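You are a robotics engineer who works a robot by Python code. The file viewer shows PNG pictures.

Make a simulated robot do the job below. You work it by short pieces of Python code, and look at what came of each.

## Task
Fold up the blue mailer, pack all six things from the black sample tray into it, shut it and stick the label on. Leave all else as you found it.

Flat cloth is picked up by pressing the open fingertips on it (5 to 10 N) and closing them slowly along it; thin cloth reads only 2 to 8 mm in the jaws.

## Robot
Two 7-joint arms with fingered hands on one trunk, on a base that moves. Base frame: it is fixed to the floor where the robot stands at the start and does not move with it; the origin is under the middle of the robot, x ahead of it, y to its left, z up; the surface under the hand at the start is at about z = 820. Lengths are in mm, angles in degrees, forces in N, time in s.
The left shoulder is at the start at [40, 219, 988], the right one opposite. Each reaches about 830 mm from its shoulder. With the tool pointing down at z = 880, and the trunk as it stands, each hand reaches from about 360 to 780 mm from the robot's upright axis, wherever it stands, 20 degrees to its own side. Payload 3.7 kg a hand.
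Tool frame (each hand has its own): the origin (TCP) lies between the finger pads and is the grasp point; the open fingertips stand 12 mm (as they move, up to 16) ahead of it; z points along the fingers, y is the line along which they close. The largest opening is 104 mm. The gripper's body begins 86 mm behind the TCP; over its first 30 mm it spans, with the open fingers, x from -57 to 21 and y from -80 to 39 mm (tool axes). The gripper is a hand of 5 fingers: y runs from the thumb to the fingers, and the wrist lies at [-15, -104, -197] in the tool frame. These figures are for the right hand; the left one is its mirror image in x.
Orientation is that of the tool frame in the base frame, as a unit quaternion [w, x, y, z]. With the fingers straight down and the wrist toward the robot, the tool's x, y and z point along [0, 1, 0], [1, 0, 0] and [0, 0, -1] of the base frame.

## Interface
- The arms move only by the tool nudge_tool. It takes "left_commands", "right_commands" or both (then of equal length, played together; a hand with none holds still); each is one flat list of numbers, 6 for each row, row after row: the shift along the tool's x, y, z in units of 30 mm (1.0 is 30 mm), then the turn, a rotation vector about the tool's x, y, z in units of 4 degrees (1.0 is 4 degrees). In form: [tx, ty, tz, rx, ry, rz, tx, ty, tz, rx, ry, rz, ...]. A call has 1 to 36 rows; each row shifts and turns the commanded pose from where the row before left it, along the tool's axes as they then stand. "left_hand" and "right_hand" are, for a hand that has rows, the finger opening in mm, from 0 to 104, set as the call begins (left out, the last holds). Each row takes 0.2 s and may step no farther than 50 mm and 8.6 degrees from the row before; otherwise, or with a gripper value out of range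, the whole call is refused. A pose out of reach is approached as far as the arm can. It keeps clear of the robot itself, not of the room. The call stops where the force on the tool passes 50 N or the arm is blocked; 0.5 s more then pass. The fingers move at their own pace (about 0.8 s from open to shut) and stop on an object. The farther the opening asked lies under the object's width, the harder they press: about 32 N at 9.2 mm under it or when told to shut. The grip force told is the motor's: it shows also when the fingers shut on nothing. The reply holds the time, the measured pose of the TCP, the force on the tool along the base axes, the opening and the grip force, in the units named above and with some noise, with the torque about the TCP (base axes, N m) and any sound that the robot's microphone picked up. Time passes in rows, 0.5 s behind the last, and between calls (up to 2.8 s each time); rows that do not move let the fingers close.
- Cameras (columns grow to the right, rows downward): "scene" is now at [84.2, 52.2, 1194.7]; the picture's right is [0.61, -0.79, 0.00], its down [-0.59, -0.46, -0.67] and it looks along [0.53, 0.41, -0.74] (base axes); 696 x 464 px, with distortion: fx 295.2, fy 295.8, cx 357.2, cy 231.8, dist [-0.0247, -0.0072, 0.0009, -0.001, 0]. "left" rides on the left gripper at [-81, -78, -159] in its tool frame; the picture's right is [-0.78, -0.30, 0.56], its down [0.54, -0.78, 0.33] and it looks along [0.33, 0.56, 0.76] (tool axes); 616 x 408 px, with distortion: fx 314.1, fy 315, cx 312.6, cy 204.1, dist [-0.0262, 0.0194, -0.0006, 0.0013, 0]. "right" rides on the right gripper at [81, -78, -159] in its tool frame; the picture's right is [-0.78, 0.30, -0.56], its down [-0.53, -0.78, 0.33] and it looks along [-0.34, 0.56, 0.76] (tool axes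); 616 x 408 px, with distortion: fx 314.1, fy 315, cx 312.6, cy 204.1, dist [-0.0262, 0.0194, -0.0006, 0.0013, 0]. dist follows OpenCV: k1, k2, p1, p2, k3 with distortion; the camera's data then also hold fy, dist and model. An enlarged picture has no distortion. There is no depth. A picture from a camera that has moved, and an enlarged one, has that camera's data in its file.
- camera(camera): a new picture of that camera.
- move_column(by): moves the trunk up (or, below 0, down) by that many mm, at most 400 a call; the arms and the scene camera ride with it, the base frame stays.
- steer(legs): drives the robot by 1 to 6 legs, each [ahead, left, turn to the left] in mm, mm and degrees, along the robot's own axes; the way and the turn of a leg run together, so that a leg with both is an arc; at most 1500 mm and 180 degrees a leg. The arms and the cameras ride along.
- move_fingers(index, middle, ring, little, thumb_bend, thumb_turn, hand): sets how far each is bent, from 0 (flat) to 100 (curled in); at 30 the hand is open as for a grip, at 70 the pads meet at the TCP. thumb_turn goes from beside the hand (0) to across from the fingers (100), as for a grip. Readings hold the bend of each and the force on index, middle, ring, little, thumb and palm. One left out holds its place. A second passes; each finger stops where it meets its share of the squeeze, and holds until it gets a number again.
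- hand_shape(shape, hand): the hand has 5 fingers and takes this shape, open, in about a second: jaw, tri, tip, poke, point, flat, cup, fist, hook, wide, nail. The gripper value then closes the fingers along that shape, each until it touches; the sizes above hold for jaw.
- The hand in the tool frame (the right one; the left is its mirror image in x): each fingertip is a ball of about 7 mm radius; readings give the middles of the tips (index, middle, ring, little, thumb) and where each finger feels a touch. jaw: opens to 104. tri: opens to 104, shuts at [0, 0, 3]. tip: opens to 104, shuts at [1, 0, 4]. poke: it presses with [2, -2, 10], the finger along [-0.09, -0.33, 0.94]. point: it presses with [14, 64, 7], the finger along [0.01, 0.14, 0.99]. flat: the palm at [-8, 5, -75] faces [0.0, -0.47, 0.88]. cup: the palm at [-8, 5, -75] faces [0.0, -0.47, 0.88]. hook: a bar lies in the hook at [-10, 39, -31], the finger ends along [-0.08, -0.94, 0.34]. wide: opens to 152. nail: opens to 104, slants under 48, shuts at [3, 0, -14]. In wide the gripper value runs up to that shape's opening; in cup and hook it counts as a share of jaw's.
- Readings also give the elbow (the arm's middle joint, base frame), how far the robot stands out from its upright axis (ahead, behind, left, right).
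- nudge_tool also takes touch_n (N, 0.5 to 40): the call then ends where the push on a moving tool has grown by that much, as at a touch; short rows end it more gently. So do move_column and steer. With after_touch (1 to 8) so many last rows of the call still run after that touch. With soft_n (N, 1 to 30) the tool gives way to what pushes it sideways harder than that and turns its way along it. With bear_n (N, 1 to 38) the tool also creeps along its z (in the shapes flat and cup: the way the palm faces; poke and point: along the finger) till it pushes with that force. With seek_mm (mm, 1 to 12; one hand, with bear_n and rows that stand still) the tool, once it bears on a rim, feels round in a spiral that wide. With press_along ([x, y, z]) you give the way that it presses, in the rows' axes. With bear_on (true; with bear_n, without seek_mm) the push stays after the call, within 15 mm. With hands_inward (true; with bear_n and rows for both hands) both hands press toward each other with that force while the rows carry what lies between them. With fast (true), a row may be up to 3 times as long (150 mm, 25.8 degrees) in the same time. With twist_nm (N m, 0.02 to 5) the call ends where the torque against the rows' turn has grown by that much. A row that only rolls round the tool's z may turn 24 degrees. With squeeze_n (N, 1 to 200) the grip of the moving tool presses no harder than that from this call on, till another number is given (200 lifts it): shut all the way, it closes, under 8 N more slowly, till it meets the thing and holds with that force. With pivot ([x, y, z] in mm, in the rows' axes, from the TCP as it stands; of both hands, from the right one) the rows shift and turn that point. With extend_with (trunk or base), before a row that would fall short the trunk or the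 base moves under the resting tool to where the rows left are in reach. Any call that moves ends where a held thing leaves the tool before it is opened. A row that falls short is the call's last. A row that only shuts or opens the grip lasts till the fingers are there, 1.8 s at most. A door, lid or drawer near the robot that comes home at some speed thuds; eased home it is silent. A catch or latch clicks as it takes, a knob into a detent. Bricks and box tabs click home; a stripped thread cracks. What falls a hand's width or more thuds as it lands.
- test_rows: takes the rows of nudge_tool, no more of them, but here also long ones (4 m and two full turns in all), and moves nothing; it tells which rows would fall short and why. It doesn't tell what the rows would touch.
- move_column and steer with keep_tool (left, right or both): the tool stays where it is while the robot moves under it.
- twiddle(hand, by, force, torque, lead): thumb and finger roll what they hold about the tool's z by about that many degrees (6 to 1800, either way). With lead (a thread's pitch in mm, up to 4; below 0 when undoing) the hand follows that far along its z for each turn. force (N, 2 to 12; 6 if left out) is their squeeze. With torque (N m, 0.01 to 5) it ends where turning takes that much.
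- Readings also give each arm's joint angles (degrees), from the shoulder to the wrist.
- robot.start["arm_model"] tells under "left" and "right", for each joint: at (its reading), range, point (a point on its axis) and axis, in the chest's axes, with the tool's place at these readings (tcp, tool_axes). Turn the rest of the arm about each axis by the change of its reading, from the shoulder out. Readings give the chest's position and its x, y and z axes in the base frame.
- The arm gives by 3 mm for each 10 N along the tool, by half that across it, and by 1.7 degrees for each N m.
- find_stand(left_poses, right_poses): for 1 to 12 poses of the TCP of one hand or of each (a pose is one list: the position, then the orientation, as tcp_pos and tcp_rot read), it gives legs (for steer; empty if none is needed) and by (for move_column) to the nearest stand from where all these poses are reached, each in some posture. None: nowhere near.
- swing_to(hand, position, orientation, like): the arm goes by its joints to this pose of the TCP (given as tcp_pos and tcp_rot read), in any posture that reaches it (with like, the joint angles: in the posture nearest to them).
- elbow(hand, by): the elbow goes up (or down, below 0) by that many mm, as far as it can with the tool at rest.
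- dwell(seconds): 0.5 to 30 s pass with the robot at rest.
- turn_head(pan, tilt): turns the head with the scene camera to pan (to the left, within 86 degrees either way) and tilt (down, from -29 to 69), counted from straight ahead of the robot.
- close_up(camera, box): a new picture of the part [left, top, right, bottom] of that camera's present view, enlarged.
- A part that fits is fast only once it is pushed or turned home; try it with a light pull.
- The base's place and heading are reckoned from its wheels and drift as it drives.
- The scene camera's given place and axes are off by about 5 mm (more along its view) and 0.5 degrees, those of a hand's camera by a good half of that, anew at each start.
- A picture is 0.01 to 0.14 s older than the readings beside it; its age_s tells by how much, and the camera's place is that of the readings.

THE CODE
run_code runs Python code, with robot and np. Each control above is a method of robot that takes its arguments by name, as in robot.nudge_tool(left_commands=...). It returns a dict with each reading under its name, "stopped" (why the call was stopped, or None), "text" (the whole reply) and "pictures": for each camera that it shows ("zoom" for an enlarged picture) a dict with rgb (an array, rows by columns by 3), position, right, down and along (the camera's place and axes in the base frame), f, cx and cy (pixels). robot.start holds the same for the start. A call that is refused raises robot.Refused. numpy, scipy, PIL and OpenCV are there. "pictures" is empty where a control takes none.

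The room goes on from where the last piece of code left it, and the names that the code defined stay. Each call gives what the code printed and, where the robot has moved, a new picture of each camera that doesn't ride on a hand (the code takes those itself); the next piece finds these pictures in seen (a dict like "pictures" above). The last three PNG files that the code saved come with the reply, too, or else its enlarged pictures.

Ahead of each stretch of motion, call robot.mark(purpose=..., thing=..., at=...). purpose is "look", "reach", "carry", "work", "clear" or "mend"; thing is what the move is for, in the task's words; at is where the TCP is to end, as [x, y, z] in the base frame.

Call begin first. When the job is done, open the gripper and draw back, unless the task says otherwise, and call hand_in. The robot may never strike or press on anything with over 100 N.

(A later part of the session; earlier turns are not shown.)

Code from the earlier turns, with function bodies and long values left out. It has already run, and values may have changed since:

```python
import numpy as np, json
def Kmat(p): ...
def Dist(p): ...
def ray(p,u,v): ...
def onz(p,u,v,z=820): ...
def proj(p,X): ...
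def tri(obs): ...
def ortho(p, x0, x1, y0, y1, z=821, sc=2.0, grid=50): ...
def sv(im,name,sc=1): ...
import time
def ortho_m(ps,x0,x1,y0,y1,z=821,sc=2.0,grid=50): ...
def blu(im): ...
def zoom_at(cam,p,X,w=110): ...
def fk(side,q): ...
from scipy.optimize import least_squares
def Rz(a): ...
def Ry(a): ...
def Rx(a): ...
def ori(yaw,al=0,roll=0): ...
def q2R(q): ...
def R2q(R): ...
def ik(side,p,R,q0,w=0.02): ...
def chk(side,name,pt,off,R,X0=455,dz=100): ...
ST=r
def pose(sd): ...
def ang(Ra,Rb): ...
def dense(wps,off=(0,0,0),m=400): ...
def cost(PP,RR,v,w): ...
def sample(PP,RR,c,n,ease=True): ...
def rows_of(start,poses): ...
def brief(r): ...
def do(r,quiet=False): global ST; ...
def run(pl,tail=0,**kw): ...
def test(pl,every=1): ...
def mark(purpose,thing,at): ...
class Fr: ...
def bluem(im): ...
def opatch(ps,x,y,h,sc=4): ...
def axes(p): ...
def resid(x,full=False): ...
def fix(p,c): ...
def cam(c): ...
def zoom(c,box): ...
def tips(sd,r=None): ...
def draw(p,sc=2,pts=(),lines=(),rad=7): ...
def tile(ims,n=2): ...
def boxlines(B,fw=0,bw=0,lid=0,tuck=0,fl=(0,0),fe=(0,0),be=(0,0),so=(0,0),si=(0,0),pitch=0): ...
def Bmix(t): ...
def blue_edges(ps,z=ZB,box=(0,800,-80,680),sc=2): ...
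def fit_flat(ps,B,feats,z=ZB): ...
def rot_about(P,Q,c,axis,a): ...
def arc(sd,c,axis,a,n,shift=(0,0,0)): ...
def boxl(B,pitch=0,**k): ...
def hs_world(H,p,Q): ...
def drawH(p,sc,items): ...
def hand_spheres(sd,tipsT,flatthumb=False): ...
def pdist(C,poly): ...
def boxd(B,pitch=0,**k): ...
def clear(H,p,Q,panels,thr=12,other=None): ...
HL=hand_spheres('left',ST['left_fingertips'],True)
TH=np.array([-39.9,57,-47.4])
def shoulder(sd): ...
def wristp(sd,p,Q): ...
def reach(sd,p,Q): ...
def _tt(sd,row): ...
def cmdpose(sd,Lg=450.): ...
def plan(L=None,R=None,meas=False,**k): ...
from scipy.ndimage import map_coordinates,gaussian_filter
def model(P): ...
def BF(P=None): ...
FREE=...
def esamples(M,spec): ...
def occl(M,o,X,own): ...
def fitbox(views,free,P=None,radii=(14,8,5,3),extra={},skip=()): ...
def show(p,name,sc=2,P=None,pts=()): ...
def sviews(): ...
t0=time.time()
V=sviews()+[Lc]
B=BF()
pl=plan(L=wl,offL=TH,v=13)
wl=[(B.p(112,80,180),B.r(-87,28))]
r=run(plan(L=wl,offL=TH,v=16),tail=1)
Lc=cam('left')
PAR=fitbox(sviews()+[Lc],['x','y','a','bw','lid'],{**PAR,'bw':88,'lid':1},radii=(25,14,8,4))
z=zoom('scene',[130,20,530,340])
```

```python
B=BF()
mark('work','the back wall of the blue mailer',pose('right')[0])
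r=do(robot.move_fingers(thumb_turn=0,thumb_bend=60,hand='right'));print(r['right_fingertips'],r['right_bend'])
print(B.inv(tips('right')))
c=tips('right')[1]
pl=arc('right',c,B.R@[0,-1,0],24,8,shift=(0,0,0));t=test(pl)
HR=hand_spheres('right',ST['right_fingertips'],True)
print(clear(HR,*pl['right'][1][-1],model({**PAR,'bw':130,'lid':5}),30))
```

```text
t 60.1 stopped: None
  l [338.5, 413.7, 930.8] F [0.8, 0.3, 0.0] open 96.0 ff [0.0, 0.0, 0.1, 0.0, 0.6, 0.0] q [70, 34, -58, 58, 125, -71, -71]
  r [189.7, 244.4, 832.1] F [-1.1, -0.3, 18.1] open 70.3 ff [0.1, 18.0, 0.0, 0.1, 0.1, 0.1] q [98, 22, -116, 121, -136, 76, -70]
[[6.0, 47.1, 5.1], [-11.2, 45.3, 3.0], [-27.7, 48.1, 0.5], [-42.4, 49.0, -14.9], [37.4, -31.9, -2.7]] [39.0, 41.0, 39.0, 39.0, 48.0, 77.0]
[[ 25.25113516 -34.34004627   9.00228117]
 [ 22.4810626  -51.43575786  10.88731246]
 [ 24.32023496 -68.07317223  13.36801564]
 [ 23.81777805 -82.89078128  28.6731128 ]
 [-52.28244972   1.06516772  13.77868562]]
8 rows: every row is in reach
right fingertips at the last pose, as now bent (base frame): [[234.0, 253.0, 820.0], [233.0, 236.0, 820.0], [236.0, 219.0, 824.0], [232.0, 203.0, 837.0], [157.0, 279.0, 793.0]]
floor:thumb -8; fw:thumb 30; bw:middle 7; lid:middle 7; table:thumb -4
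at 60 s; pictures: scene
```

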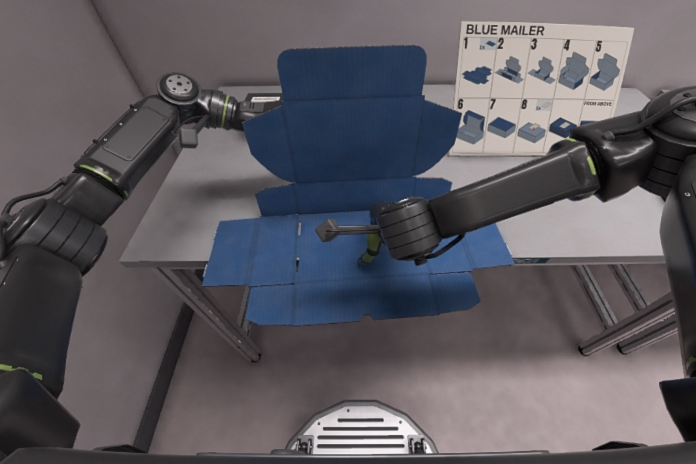

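```python
r=do(robot.dwell(seconds=0.5));print(r['right_fingertips'],r['right_bend'])
```

```text
t 60.6 stopped: None
  l [338.4, 414.1, 931.1] F [1.1, -0.5, 0.1] open 96.0 ff [0.0, 0.1, 0.0, 0.0, 0.8, 0.0] q [70, 34, -58, 58, 125, -71, -71]
  r [190.9, 244.9, 832.6] F [-2.1, 0.0, 17.1] open 72.6 ff [0.0, 16.9, 0.0, 0.0, 0.0, 0.0] q [98, 22, -116, 121, -136, 76, -69]
[[6.0, 47.1, 5.1], [-11.2, 45.3, 3.0], [-27.7, 48.1, 0.5], [-42.4, 49.0, -14.9], [57.7, -22.1, -12.3]] [39.0, 42.0, 39.0, 39.0, 56.0, 60.0]
at 61 s; pictures: scene
```

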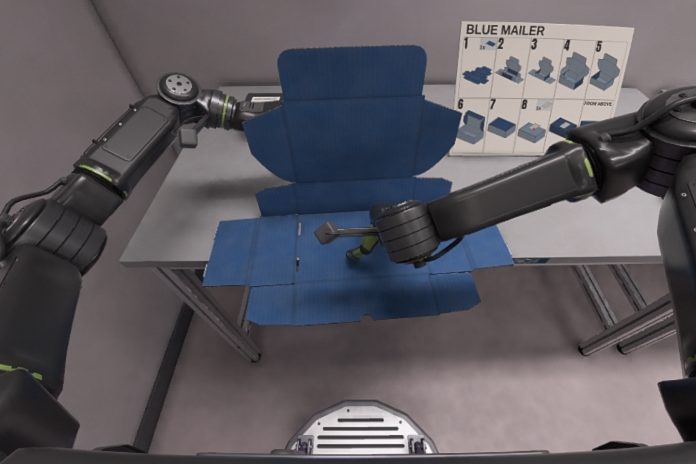

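```python
c=tips('right')[1]
pl=arc('right',c,B.R@[0,-1,0],25,8)
rw=[0.]*24+rows_of(*pl['right'])+[0.]*6
mark('work','the back wall of the blue mailer',pl['right'][1][-1][0])
r=do(robot.nudge_tool(right_commands=rw,bear_n=13,bear_on=True));print(r['right_fingertips'],r['right_bend'],r.get('right_touch'))
print(B.inv(tips('right')))
HR=hand_spheres('right',ST['right_fingertips'],True)
def lidpt(bw,lid,rl,off=9.5,v=76):
    a=np.radians(bw);b=np.radians(bw+lid)
    return B.p(84.2+81.5*np.cos(a)+rl*np.cos(b)+off*np.sin(b),v,1.2+81.5*np.sin(a)+rl*np.sin(b)-off*np.cos(b))
for bw in (120,127,135): 
    M=model({**PAR,'bw':bw,'lid':5});print(bw,clear(HR,*pose('right'),M,25),'|',clear(HL,lidpt(bw,5,95)-B.r(-88,28)@TH,B.r(-88,28),M,5,other=(HR,*pose('right'))))
```

```text
t 63.6 stopped: None
  l [338.5, 414.0, 930.8] F [0.4, -0.3, -0.3] open 96.0 ff [0.0, 0.0, 0.0, 0.0, 0.9, 0.1] q [70, 34, -58, 58, 125, -71, -71]
  r [189.4, 245.3, 812.2] F [-2.9, 0.0, 6.6] open 108.7 ff [0.1, 6.9, 0.1, 0.0, 0.1, 0.0] q [96, 10, -134, 126, -165, 95, -42]
  # right joints allow a turn about the tool's z of: [310.0, 0.0]
[[6.0, 47.1, 5.1], [-11.4, 47.3, 4.2], [-27.7, 48.1, 0.5], [-43.0, 47.4, -14.0], [96.4, 3.2, -68.9]] [39.0, 39.0, 39.0, 39.0, 53.0, 11.0] [None, [-14.9, 48.3, 12.7], None, None, None]
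[[ 22.12285758 -33.73040803   9.05646958]
 [ 20.99708482 -51.11313432   9.48479438]
 [ 19.19715431 -67.43403965  12.71098401]
 [ 11.23271192 -82.67524285  24.9217736 ]
 [-45.75111745  59.02711327  57.68296192]]
120 floor:index -1; bw:middle 25; table:index 2 | lid:thumb 0; fl0:thumb -1
127 floor:index -1; bw:middle 15; lid:middle 15; table:index 2 | lid:thumb 0; fl0:thumb -1
135 floor:index -1; bw:middle 4; lid:middle 4; table:index 2 | lid:thumb 0; fl0:thumb -2
at 64 s; pictures: scene
```

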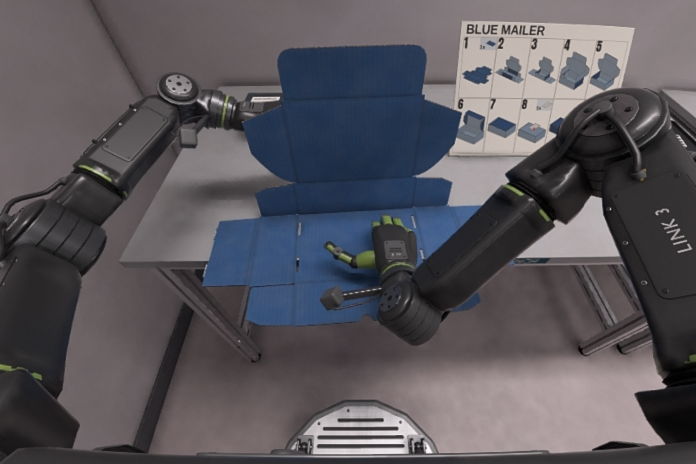

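```python
wl=[(lidpt(a,5,95),B.r(-88,28)) for a in (92,104,116,128)]
pl=plan(L=wl,offL=TH,v=17);t=test(pl)
mark('work','the back wall of the blue mailer',pl['left'][1][-1][0])
r=run(pl,tail=3);print(r.get('left_touch'),r['left_moment'],[k for k in r if 'mean' in k])
Lc=cam('left');PAR=fitbox(sviews()+[Lc],['x','y','a','bw','lid','fl0'],{**PAR,'bw':127,'lid':5},radii=(20,12,6,3))
z=zoom('scene',[100,20,580,400]);show(z,'z1.png');show(Lc,'l.png')
```

```text
10 rows: every row is in reach
left fingertips at the last pose, as now bent (base frame): [[208.0, 317.0, 959.0], [231.0, 310.0, 960.0], [252.0, 324.0, 960.0], [269.0, 352.0, 961.0], [178.0, 357.0, 961.0]]
t 67.4 stopped: None
  l [207.6, 393.8, 893.2] F [0.5, -0.1, 1.0] open 96.0 ff [0.0, 0.1, 0.0, 0.0, 1.0, 0.1] q [56, 53, -60, 98, 125, -53, -62]
  r [192.1, 243.7, 810.0] F [-4.5, -0.2, 11.9] open 108.7 ff [0.6, 10.9, 0.0, 0.0, 0.1, 0.0] q [98, 8, -136, 125, -164, 94, -40]
  # left joints allow a turn about the tool's z of: [140.0, -30.0]
[None, None, None, None, [-41.9, 54.3, -43.1]] [-0.03, 0.09, 0.02] ['left_mean force', 'right_mean force']
{'x': 206.2, 'y': 285.4, 'a': 8.0, 'bw': 126.4, 'lid': 5.4, 'fl0': 1.0} n 471 med 0.5
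at 67 s; pictures: scene, z1.png, l.png
```

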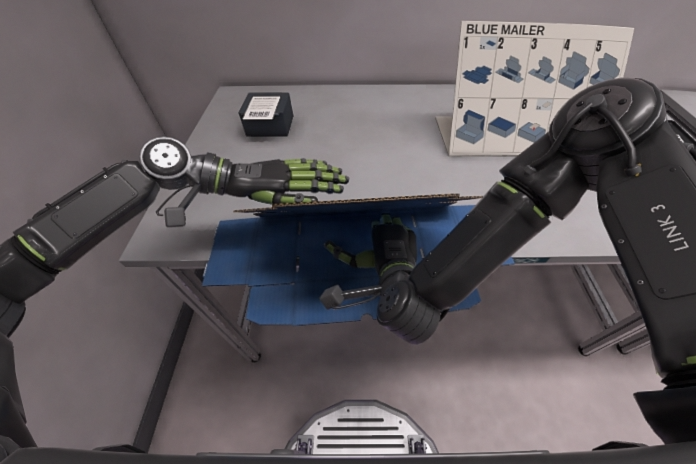

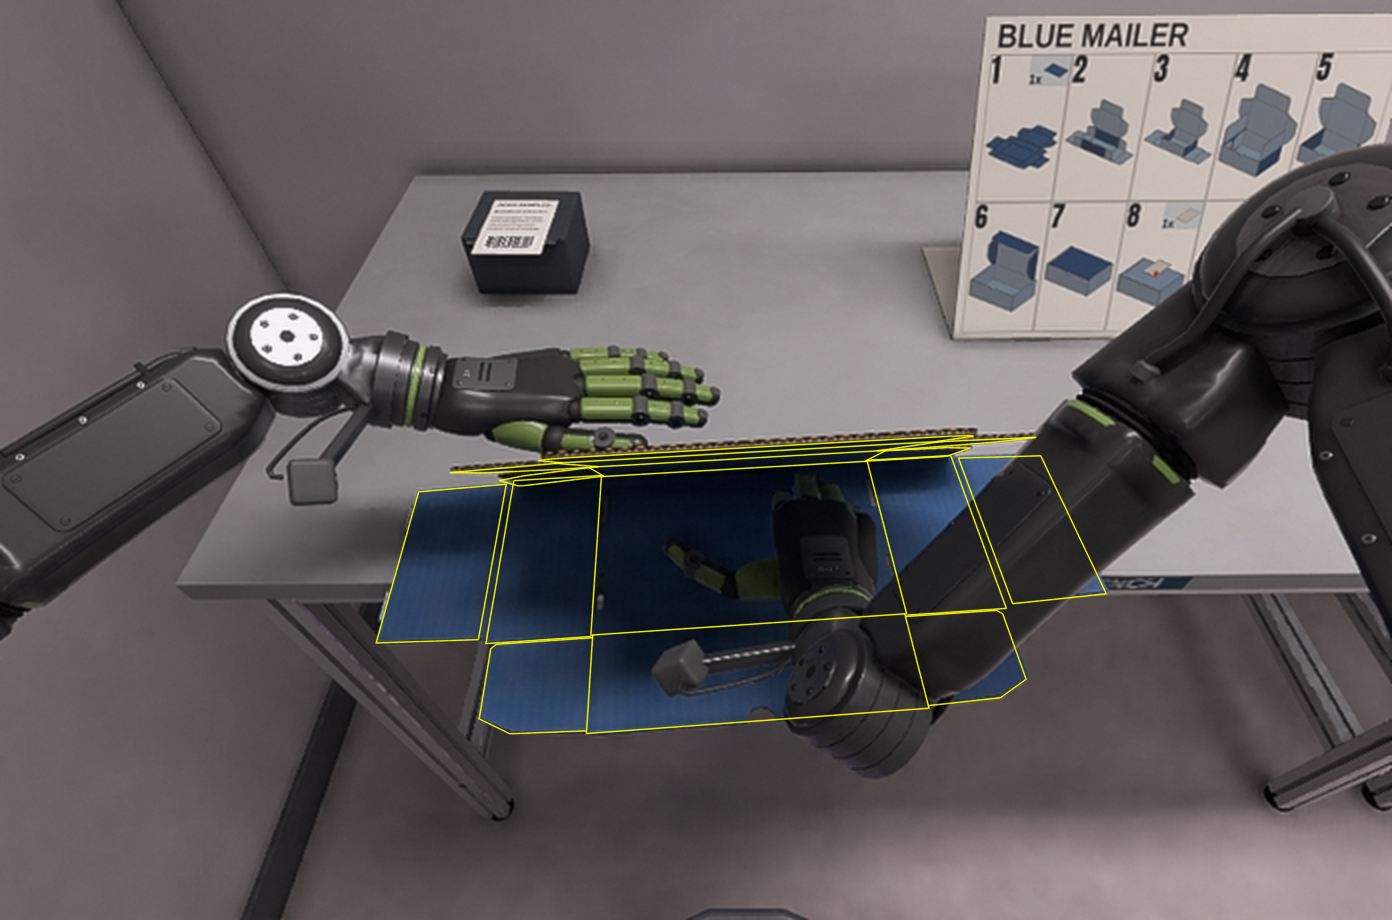

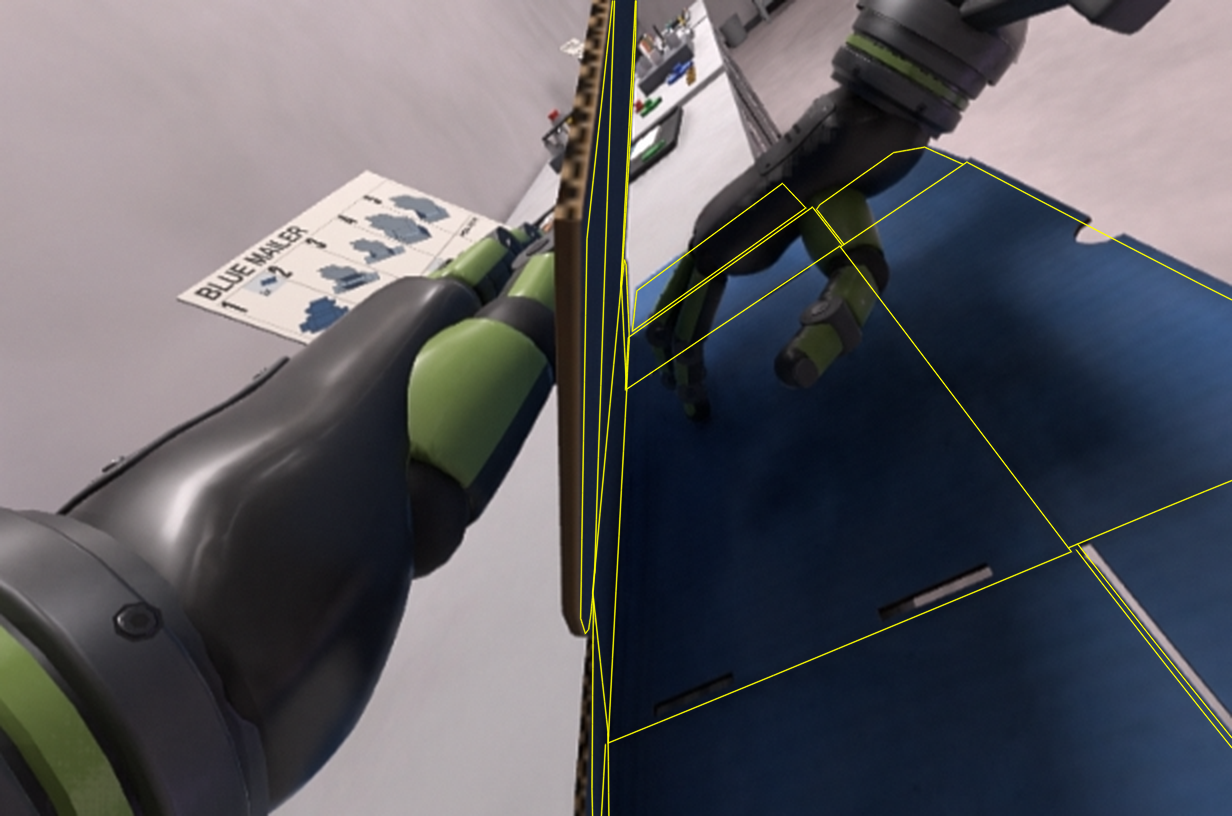

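```python
wl=[(lidpt(a,3,95),B.r(-88,28)) for a in (114,100,88)]+[(lidpt(77,2,95,v=82),B.r(-86,28))]
pl=plan(L=wl,offL=TH,v=20)
mark('clear','the back wall of the blue mailer',pl['left'][1][-1][0])
r=run(pl,tail=2);print(r.get('left_touch'))
Lc=cam('left');PAR=fitbox(sviews()+[Lc],['x','y','a','bw','lid','fl0'],{**PAR,'bw':87,'lid':1},radii=(30,16,8,4))
z=zoom('scene',[100,20,580,400]);show(z,'z1.png');show(Lc,'l.png')
```

```text
t 70.3 stopped: None
  l [356.2, 418.9, 922.7] F [0.3, 0.5, 0.2] open 96.0 ff [0.0, 0.0, 0.1, 0.0, 0.1, 0.1] q [72, 31, -60, 50, 126, -73, -75]
  r [192.2, 243.8, 809.6] F [-4.6, -1.5, 10.9] open 109.4 ff [1.5, 10.2, 0.0, 0.0, 0.0, 0.0] q [98, 8, -136, 126, -164, 94, -40]
  # left joints allow a turn about the tool's z of: [20.0, -200.0]
None
{'x': 206.0, 'y': 285.3, 'a': 7.9, 'bw': 77.5, 'lid': 0.9, 'fl0': 0.1} n 527 med 0.68
at 70 s; pictures: scene, z1.png, l.png
```

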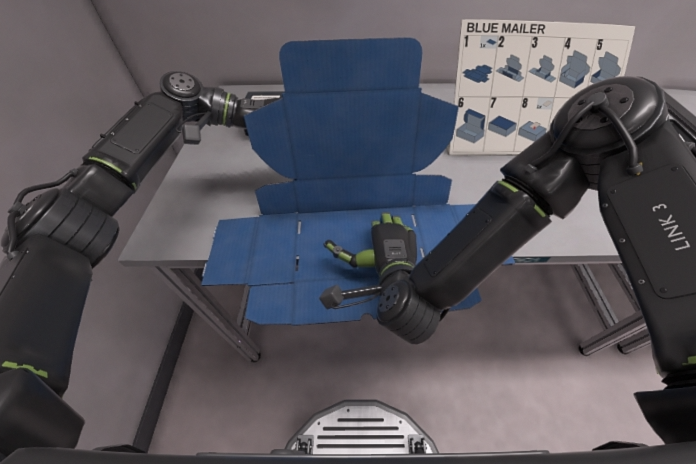

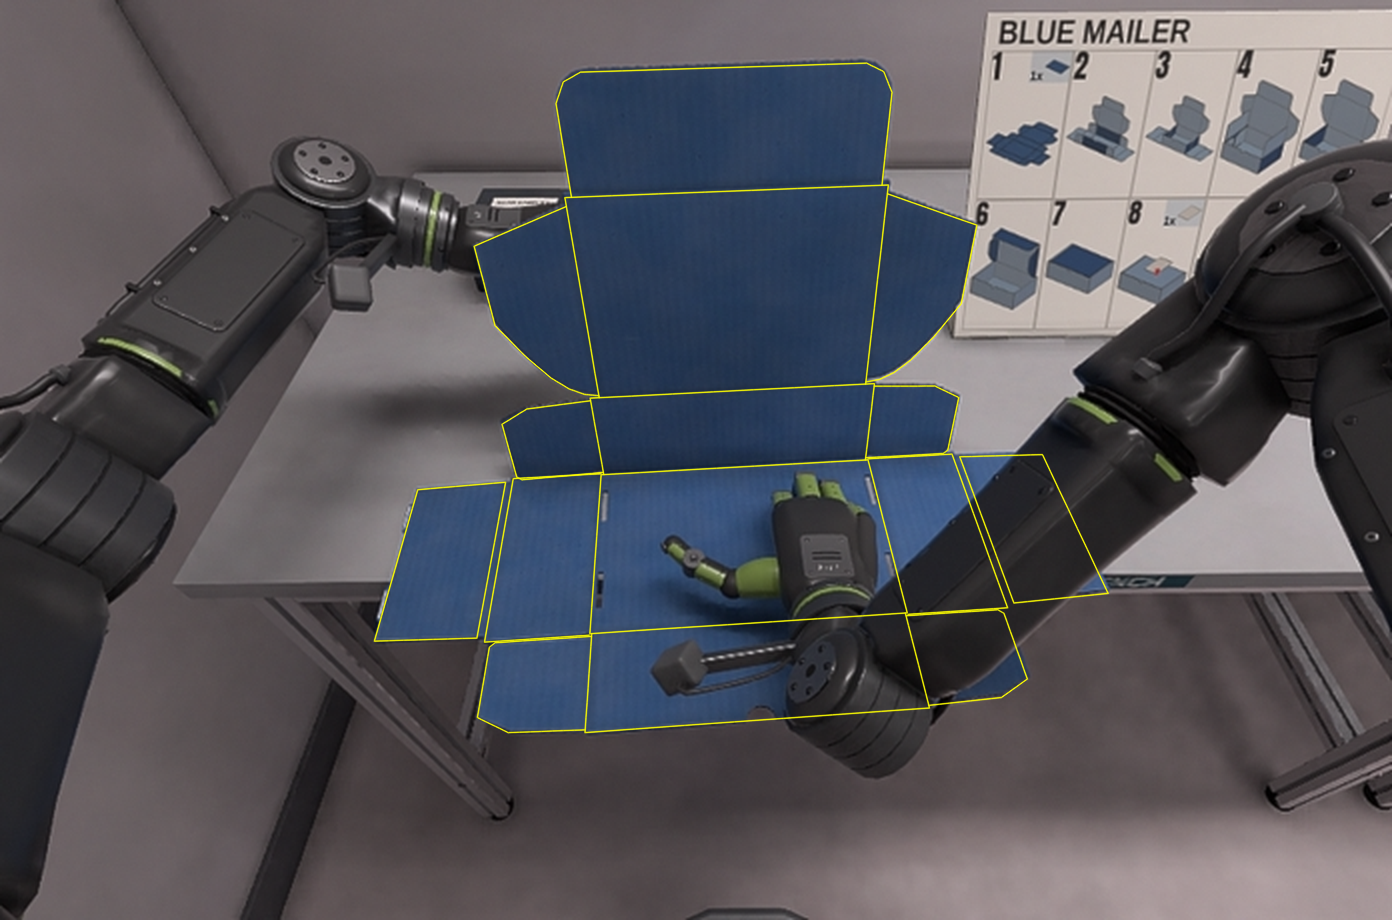

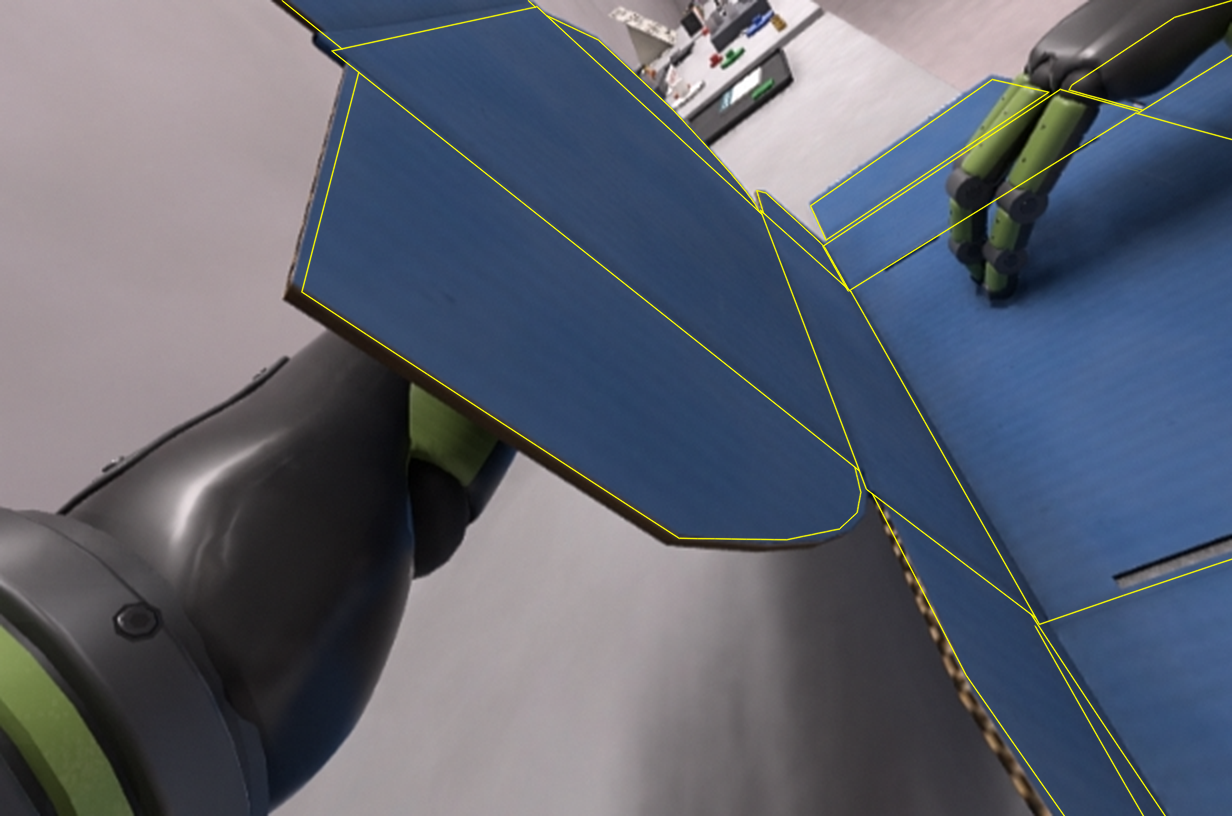

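```python
wl=[(lidpt(a,4,95),B.r(-88,28)) for a in (90,105,120)]+[(lidpt(137,5.5,95),B.r(-89,28))]
pl=plan(L=wl,offL=TH,v=26)
mark('work','the back wall of the blue mailer',pl['left'][1][-1][0])
r=run(pl,tail=4);print(r.get('left_touch'),r.get('right_touch'),r['left_mean force'])
Lc=cam('left');P1_=fitbox(sviews()+[Lc],['x','y','a','bw','lid','fl0'],{**PAR,'bw':136,'lid':5},radii=(14,8,4))
show(Lc,'l.png',P=P1_)
wl=[(lidpt(a,3,95),B.r(-88,28)) for a in (120,105,90)]+[(lidpt(77,1,95,v=90),B.r(-86,28))]
pl=plan(L=wl,offL=TH,v=26)
mark('clear','the back wall of the blue mailer',pl['left'][1][-1][0])
r=run(pl,tail=1);print(r.get('left_touch'))
Lc=cam('left');PAR=fitbox(sviews()+[Lc],['x','y','a','bw','lid','fl0'],{**PAR,'bw':84,'lid':1},radii=(30,16,8,4))
z=zoom('scene',[100,20,580,400]);show(z,'z1.png')
```

```text
t 73.4 stopped: None
  l [190.0, 387.1, 875.8] F [8.0, 0.8, 7.5] open 96.0 ff [0.0, 0.1, 0.0, 0.1, 11.2, 0.1] q [53, 55, -60, 100, 125, -51, -64]
  r [192.3, 244.6, 809.3] F [-5.9, 1.1, 13.1] open 108.8 ff [0.7, 20.9, 0.0, 0.1, 0.0, 0.1] q [98, 8, -136, 126, -164, 94, -40]
  # left joints allow a turn about the tool's z of: [140.0, -30.0]
  # the right forearm leant on something, up to 6 N
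[None, None, None, None, [-43.2, 52.7, -43.0]] [[6.0, 45.0, 8.2], [-14.0, 50.1, 10.8], None, None, None] [6.47, 2.78, 6.27]
{'x': 206.8, 'y': 285.7, 'a': 8.4, 'bw': 133.8, 'lid': 6.4, 'fl0': 1.6} n 407 med 0.86
t 75.8 stopped: None
  l [359.5, 428.7, 920.8] F [0.9, 0.3, -0.2] open 96.0 ff [0.0, 0.0, 0.0, 0.0, 0.3, 0.0] q [72, 30, -59, 47, 126, -74, -77]
  r [192.0, 244.2, 810.0] F [-3.8, -0.7, 11.8] open 108.7 ff [0.8, 10.8, 0.1, 0.0, 0.1, 0.1] q [97, 8, -136, 125, -165, 94, -39]
  # left joints allow a turn about the tool's z of: [20.0, -200.0]
  # the right forearm leant on something, up to 6 N
None
{'x': 207.3, 'y': 285.8, 'a': 8.4, 'bw': 76.8, 'lid': 0.9, 'fl0': 0.8} n 526 med 0.72
at 76 s; pictures: scene, l.png, z1.png
```

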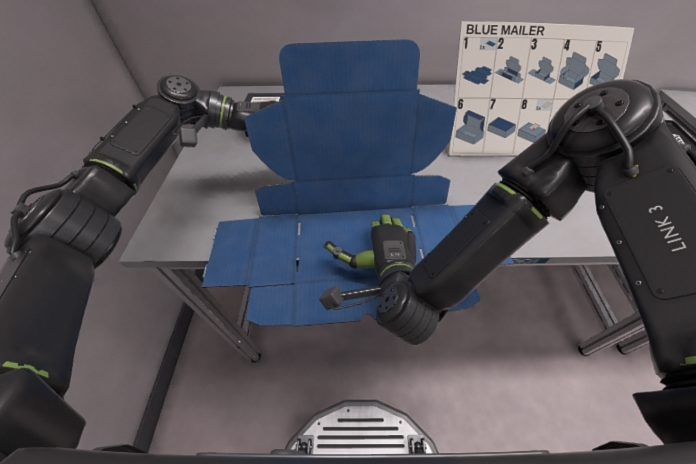

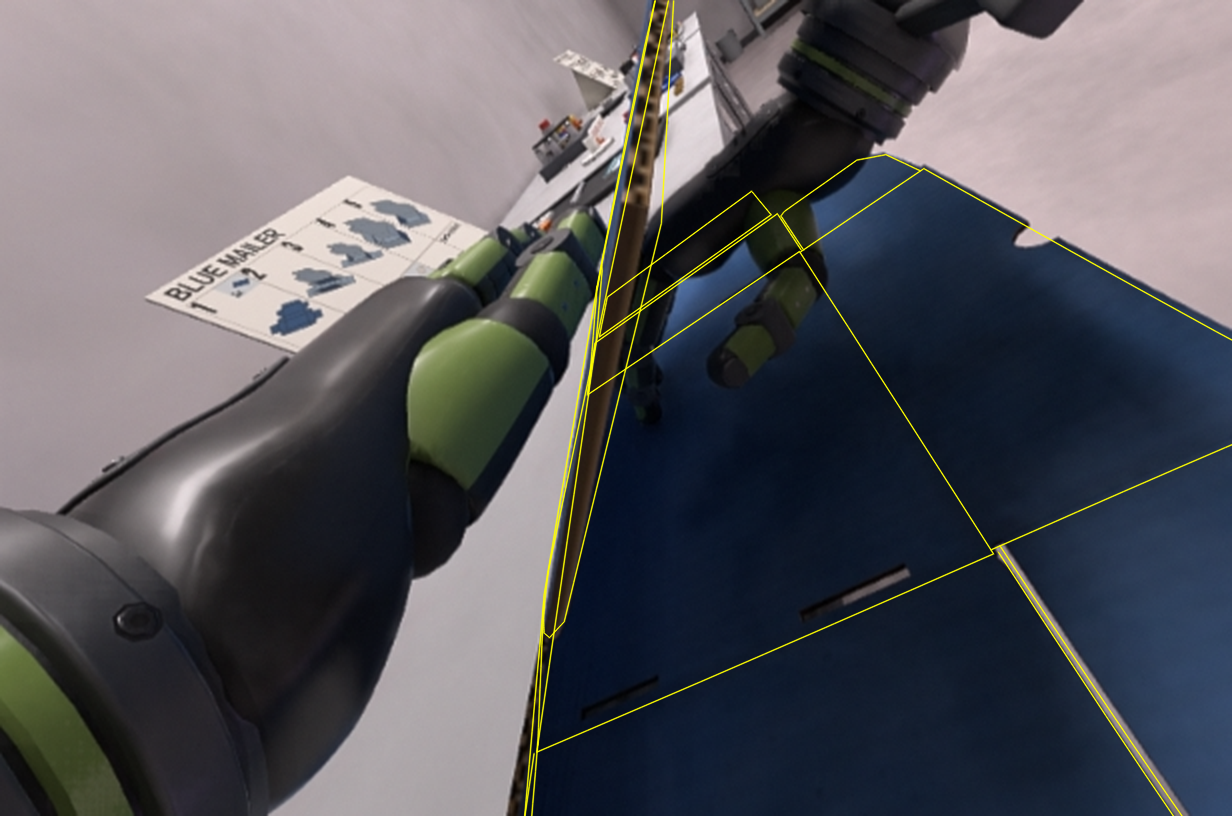

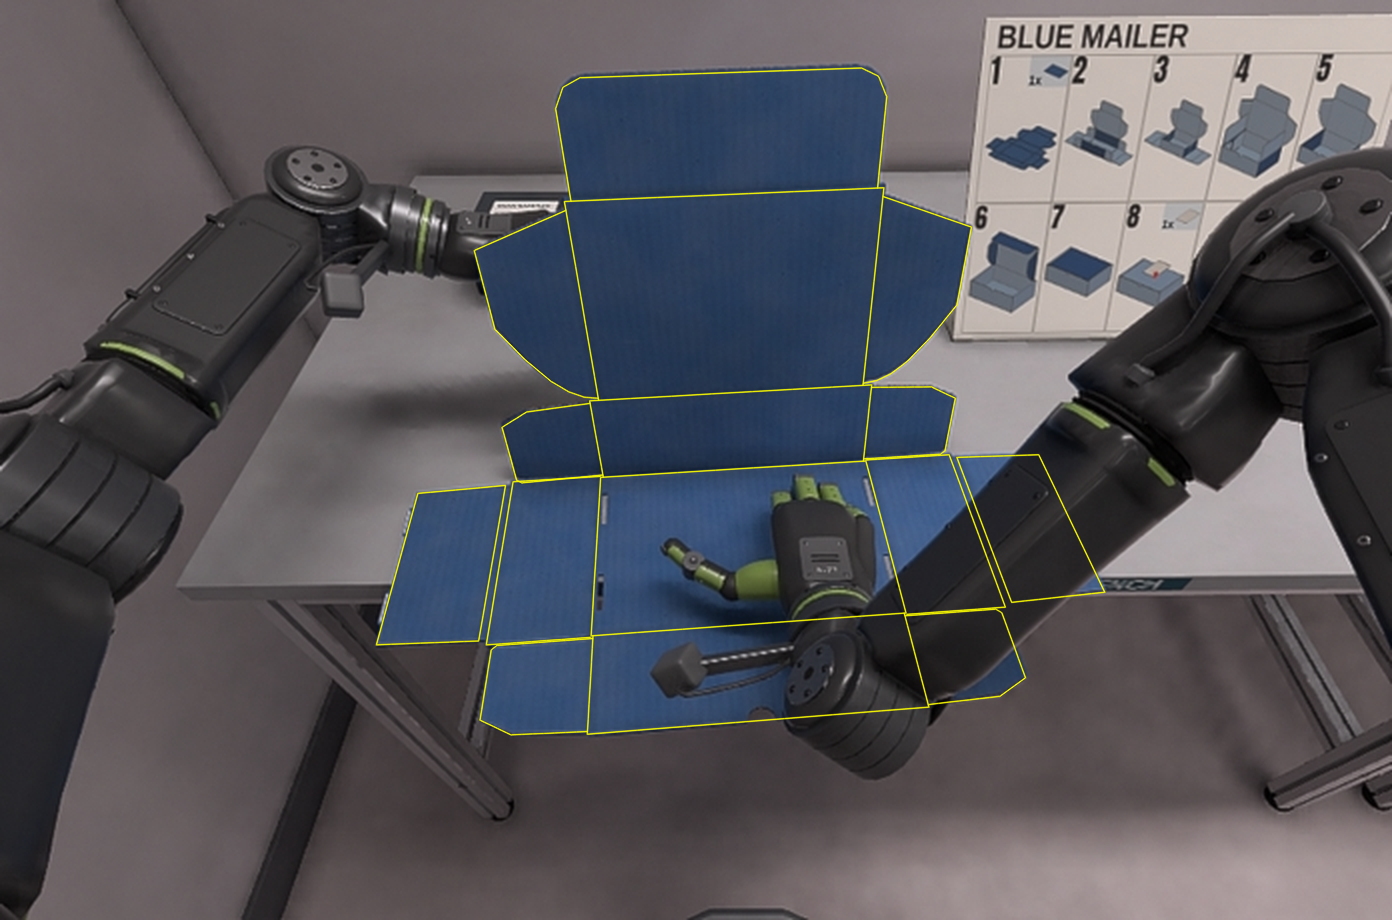

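```python
B=BF()
MT=np.array([9.8,105.2,-20.1])  # left middle tip, flat
print(B.inv(tips('left')))
wl=[(B.p(132,170,165),B.r(-82,27)),(B.p(118,252,165),B.r(-76,24)),(B.p(60,270,170),B.r(-78,15)),(B.p(5,235,160),B.r(-82,5))]
pl=plan(L=wl,offL=TH,v=32);t=test(pl)
for p,Q in pl['left'][1]: print(np.round(B.inv(p+Q@TH)),round(reach('left',p,Q)),clear(HL,p,Q,model({**PAR,'bw':72}),15),'|',clear(HL,p,Q,model({**PAR,'bw':62}),15))
```

```text
[[165.71482348  45.62785946 167.66623786]
 [186.61715701  37.00534092 168.34049815]
 [208.85088661  46.50226251 169.32016562]
 [229.4842511   72.92460835 168.53664114]
 [132.678549    88.42392291 168.10387062]]
11 rows: every row is in reach
left fingertips at the last pose, as now bent (base frame): [[217.0, 488.0, 960.0], [240.0, 484.0, 957.0], [260.0, 498.0, 961.0], [275.0, 527.0, 971.0], [177.0, 518.0, 979.0]]
[132. 102. 170.] 572 lid:thumb -5; fl0:thumb -15 | lid:middle -4; fl0:palm -19
[133. 128. 167.] 572 lid:thumb 3; fl0:thumb -12 | lid:index -6; fl0:palm -12
[132. 159. 165.] 572 fl0:thumb -6 | lid:index -8; fl0:index -8
[131. 188. 165.] 571 fl0:thumb -6 | fl0:index -8
[129. 218. 165.] 572  | fl0:index -8
[122. 246. 165.] 567  | fl0:index 12
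[ 99. 260. 167.] 549  | 
[ 70. 268. 170.] 527  | 
[ 38. 265. 168.] 500  | 
[ 15. 247. 163.] 474  | 
[  5. 235. 160.] 461  |
at 76 s; pictures: scene
```

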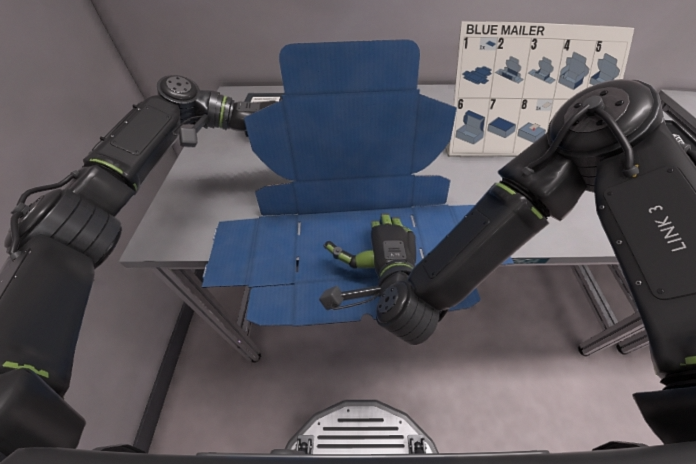

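```python
mark('clear','the back wall of the blue mailer',pl['left'][1][-1][0])
r=run(pl)
Lc=cam('left');PAR=fitbox(sviews()+[Lc],['x','y','a','bw','lid','fl0','be0'],{**PAR,'bw':72,'lid':0},radii=(35,20,10,4))
z=zoom('scene',[100,20,580,400]);show(z,'z1.png');show(Lc,'l.png')
```

```text
t 78.4 stopped: None
  l [200.9, 580.1, 926.4] F [-0.8, 0.8, 0.6] open 96.0 ff [0.0, 0.0, 0.1, 0.0, 0.0, 0.0] q [70, 66, -61, 90, 117, -77, -57]
  r [193.0, 245.0, 809.6] F [-3.0, -1.1, 13.0] open 108.7 ff [1.2, 11.3, 0.0, 0.0, 0.0, 0.0] q [98, 8, -136, 126, -165, 94, -40]
  # left joints allow a turn about the tool's z of: [120.0, -210.0]
{'x': 207.9, 'y': 286.1, 'a': 8.6, 'bw': 61.8, 'lid': 1.9, 'fl0': -1.2, 'be0': 0.3} n 598 med 0.52
at 78 s; pictures: scene, z1.png, l.png
```

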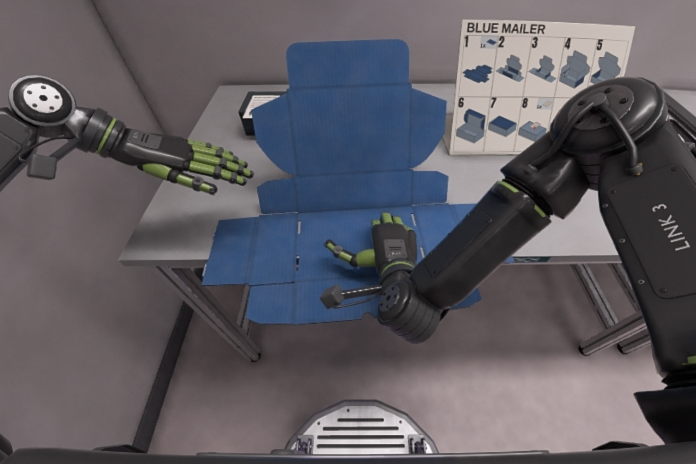

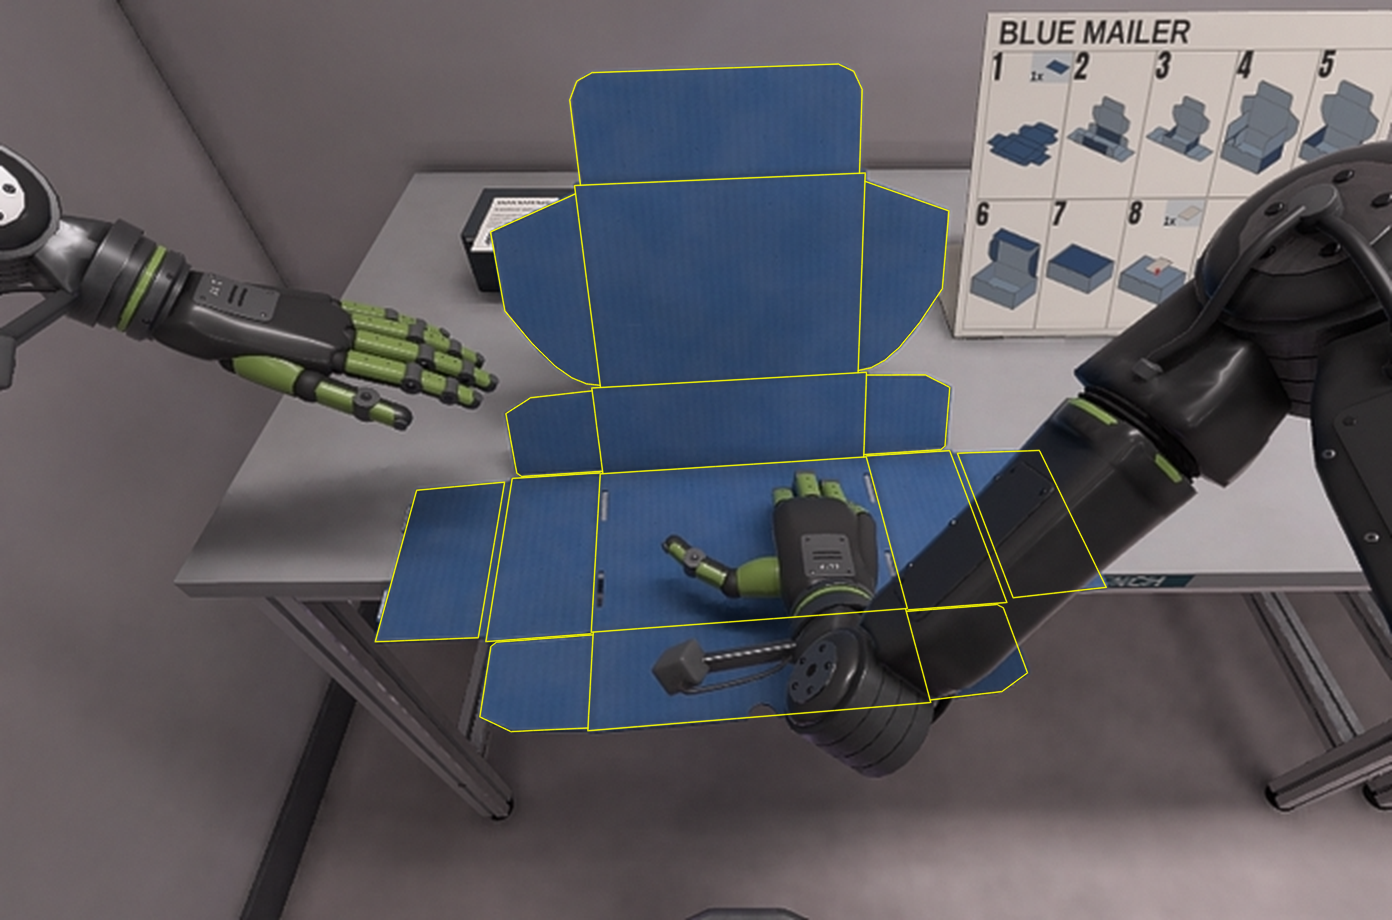

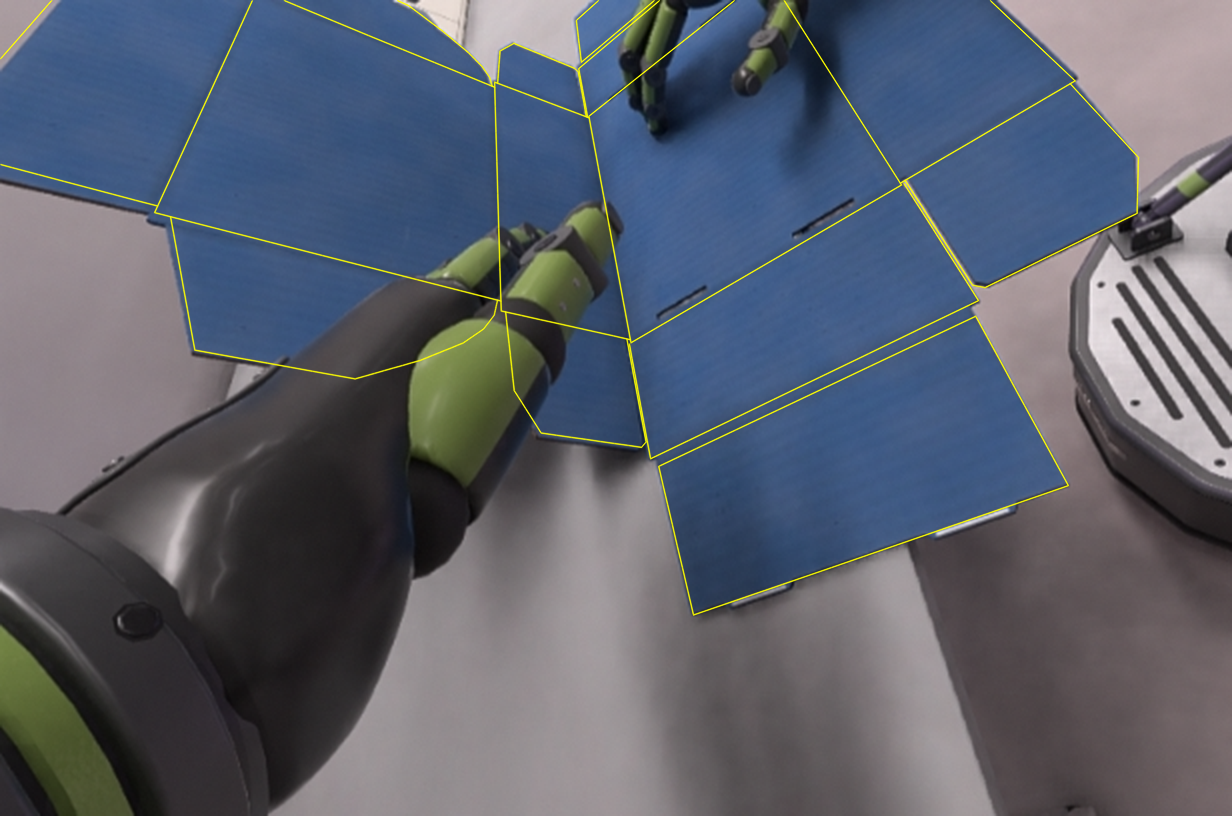

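```python
for k in range(2):
    r=do(robot.dwell(seconds=4),True)
    Lc=cam('left');PAR=fitbox(sviews()+[Lc],['x','y','a','bw','lid'],PAR,radii=(14,8,4));print(r['clock'])
```

```text
{'x': 207.2, 'y': 285.8, 'a': 8.6, 'bw': 62.2, 'lid': 1.7} n 594 med 0.52
82.4
{'x': 207.3, 'y': 285.8, 'a': 8.6, 'bw': 62.2, 'lid': 1.7} n 593 med 0.53
86.4
at 86 s; pictures: scene, 298_zoom.png, 299_zoom.png, 300_zoom.png
```

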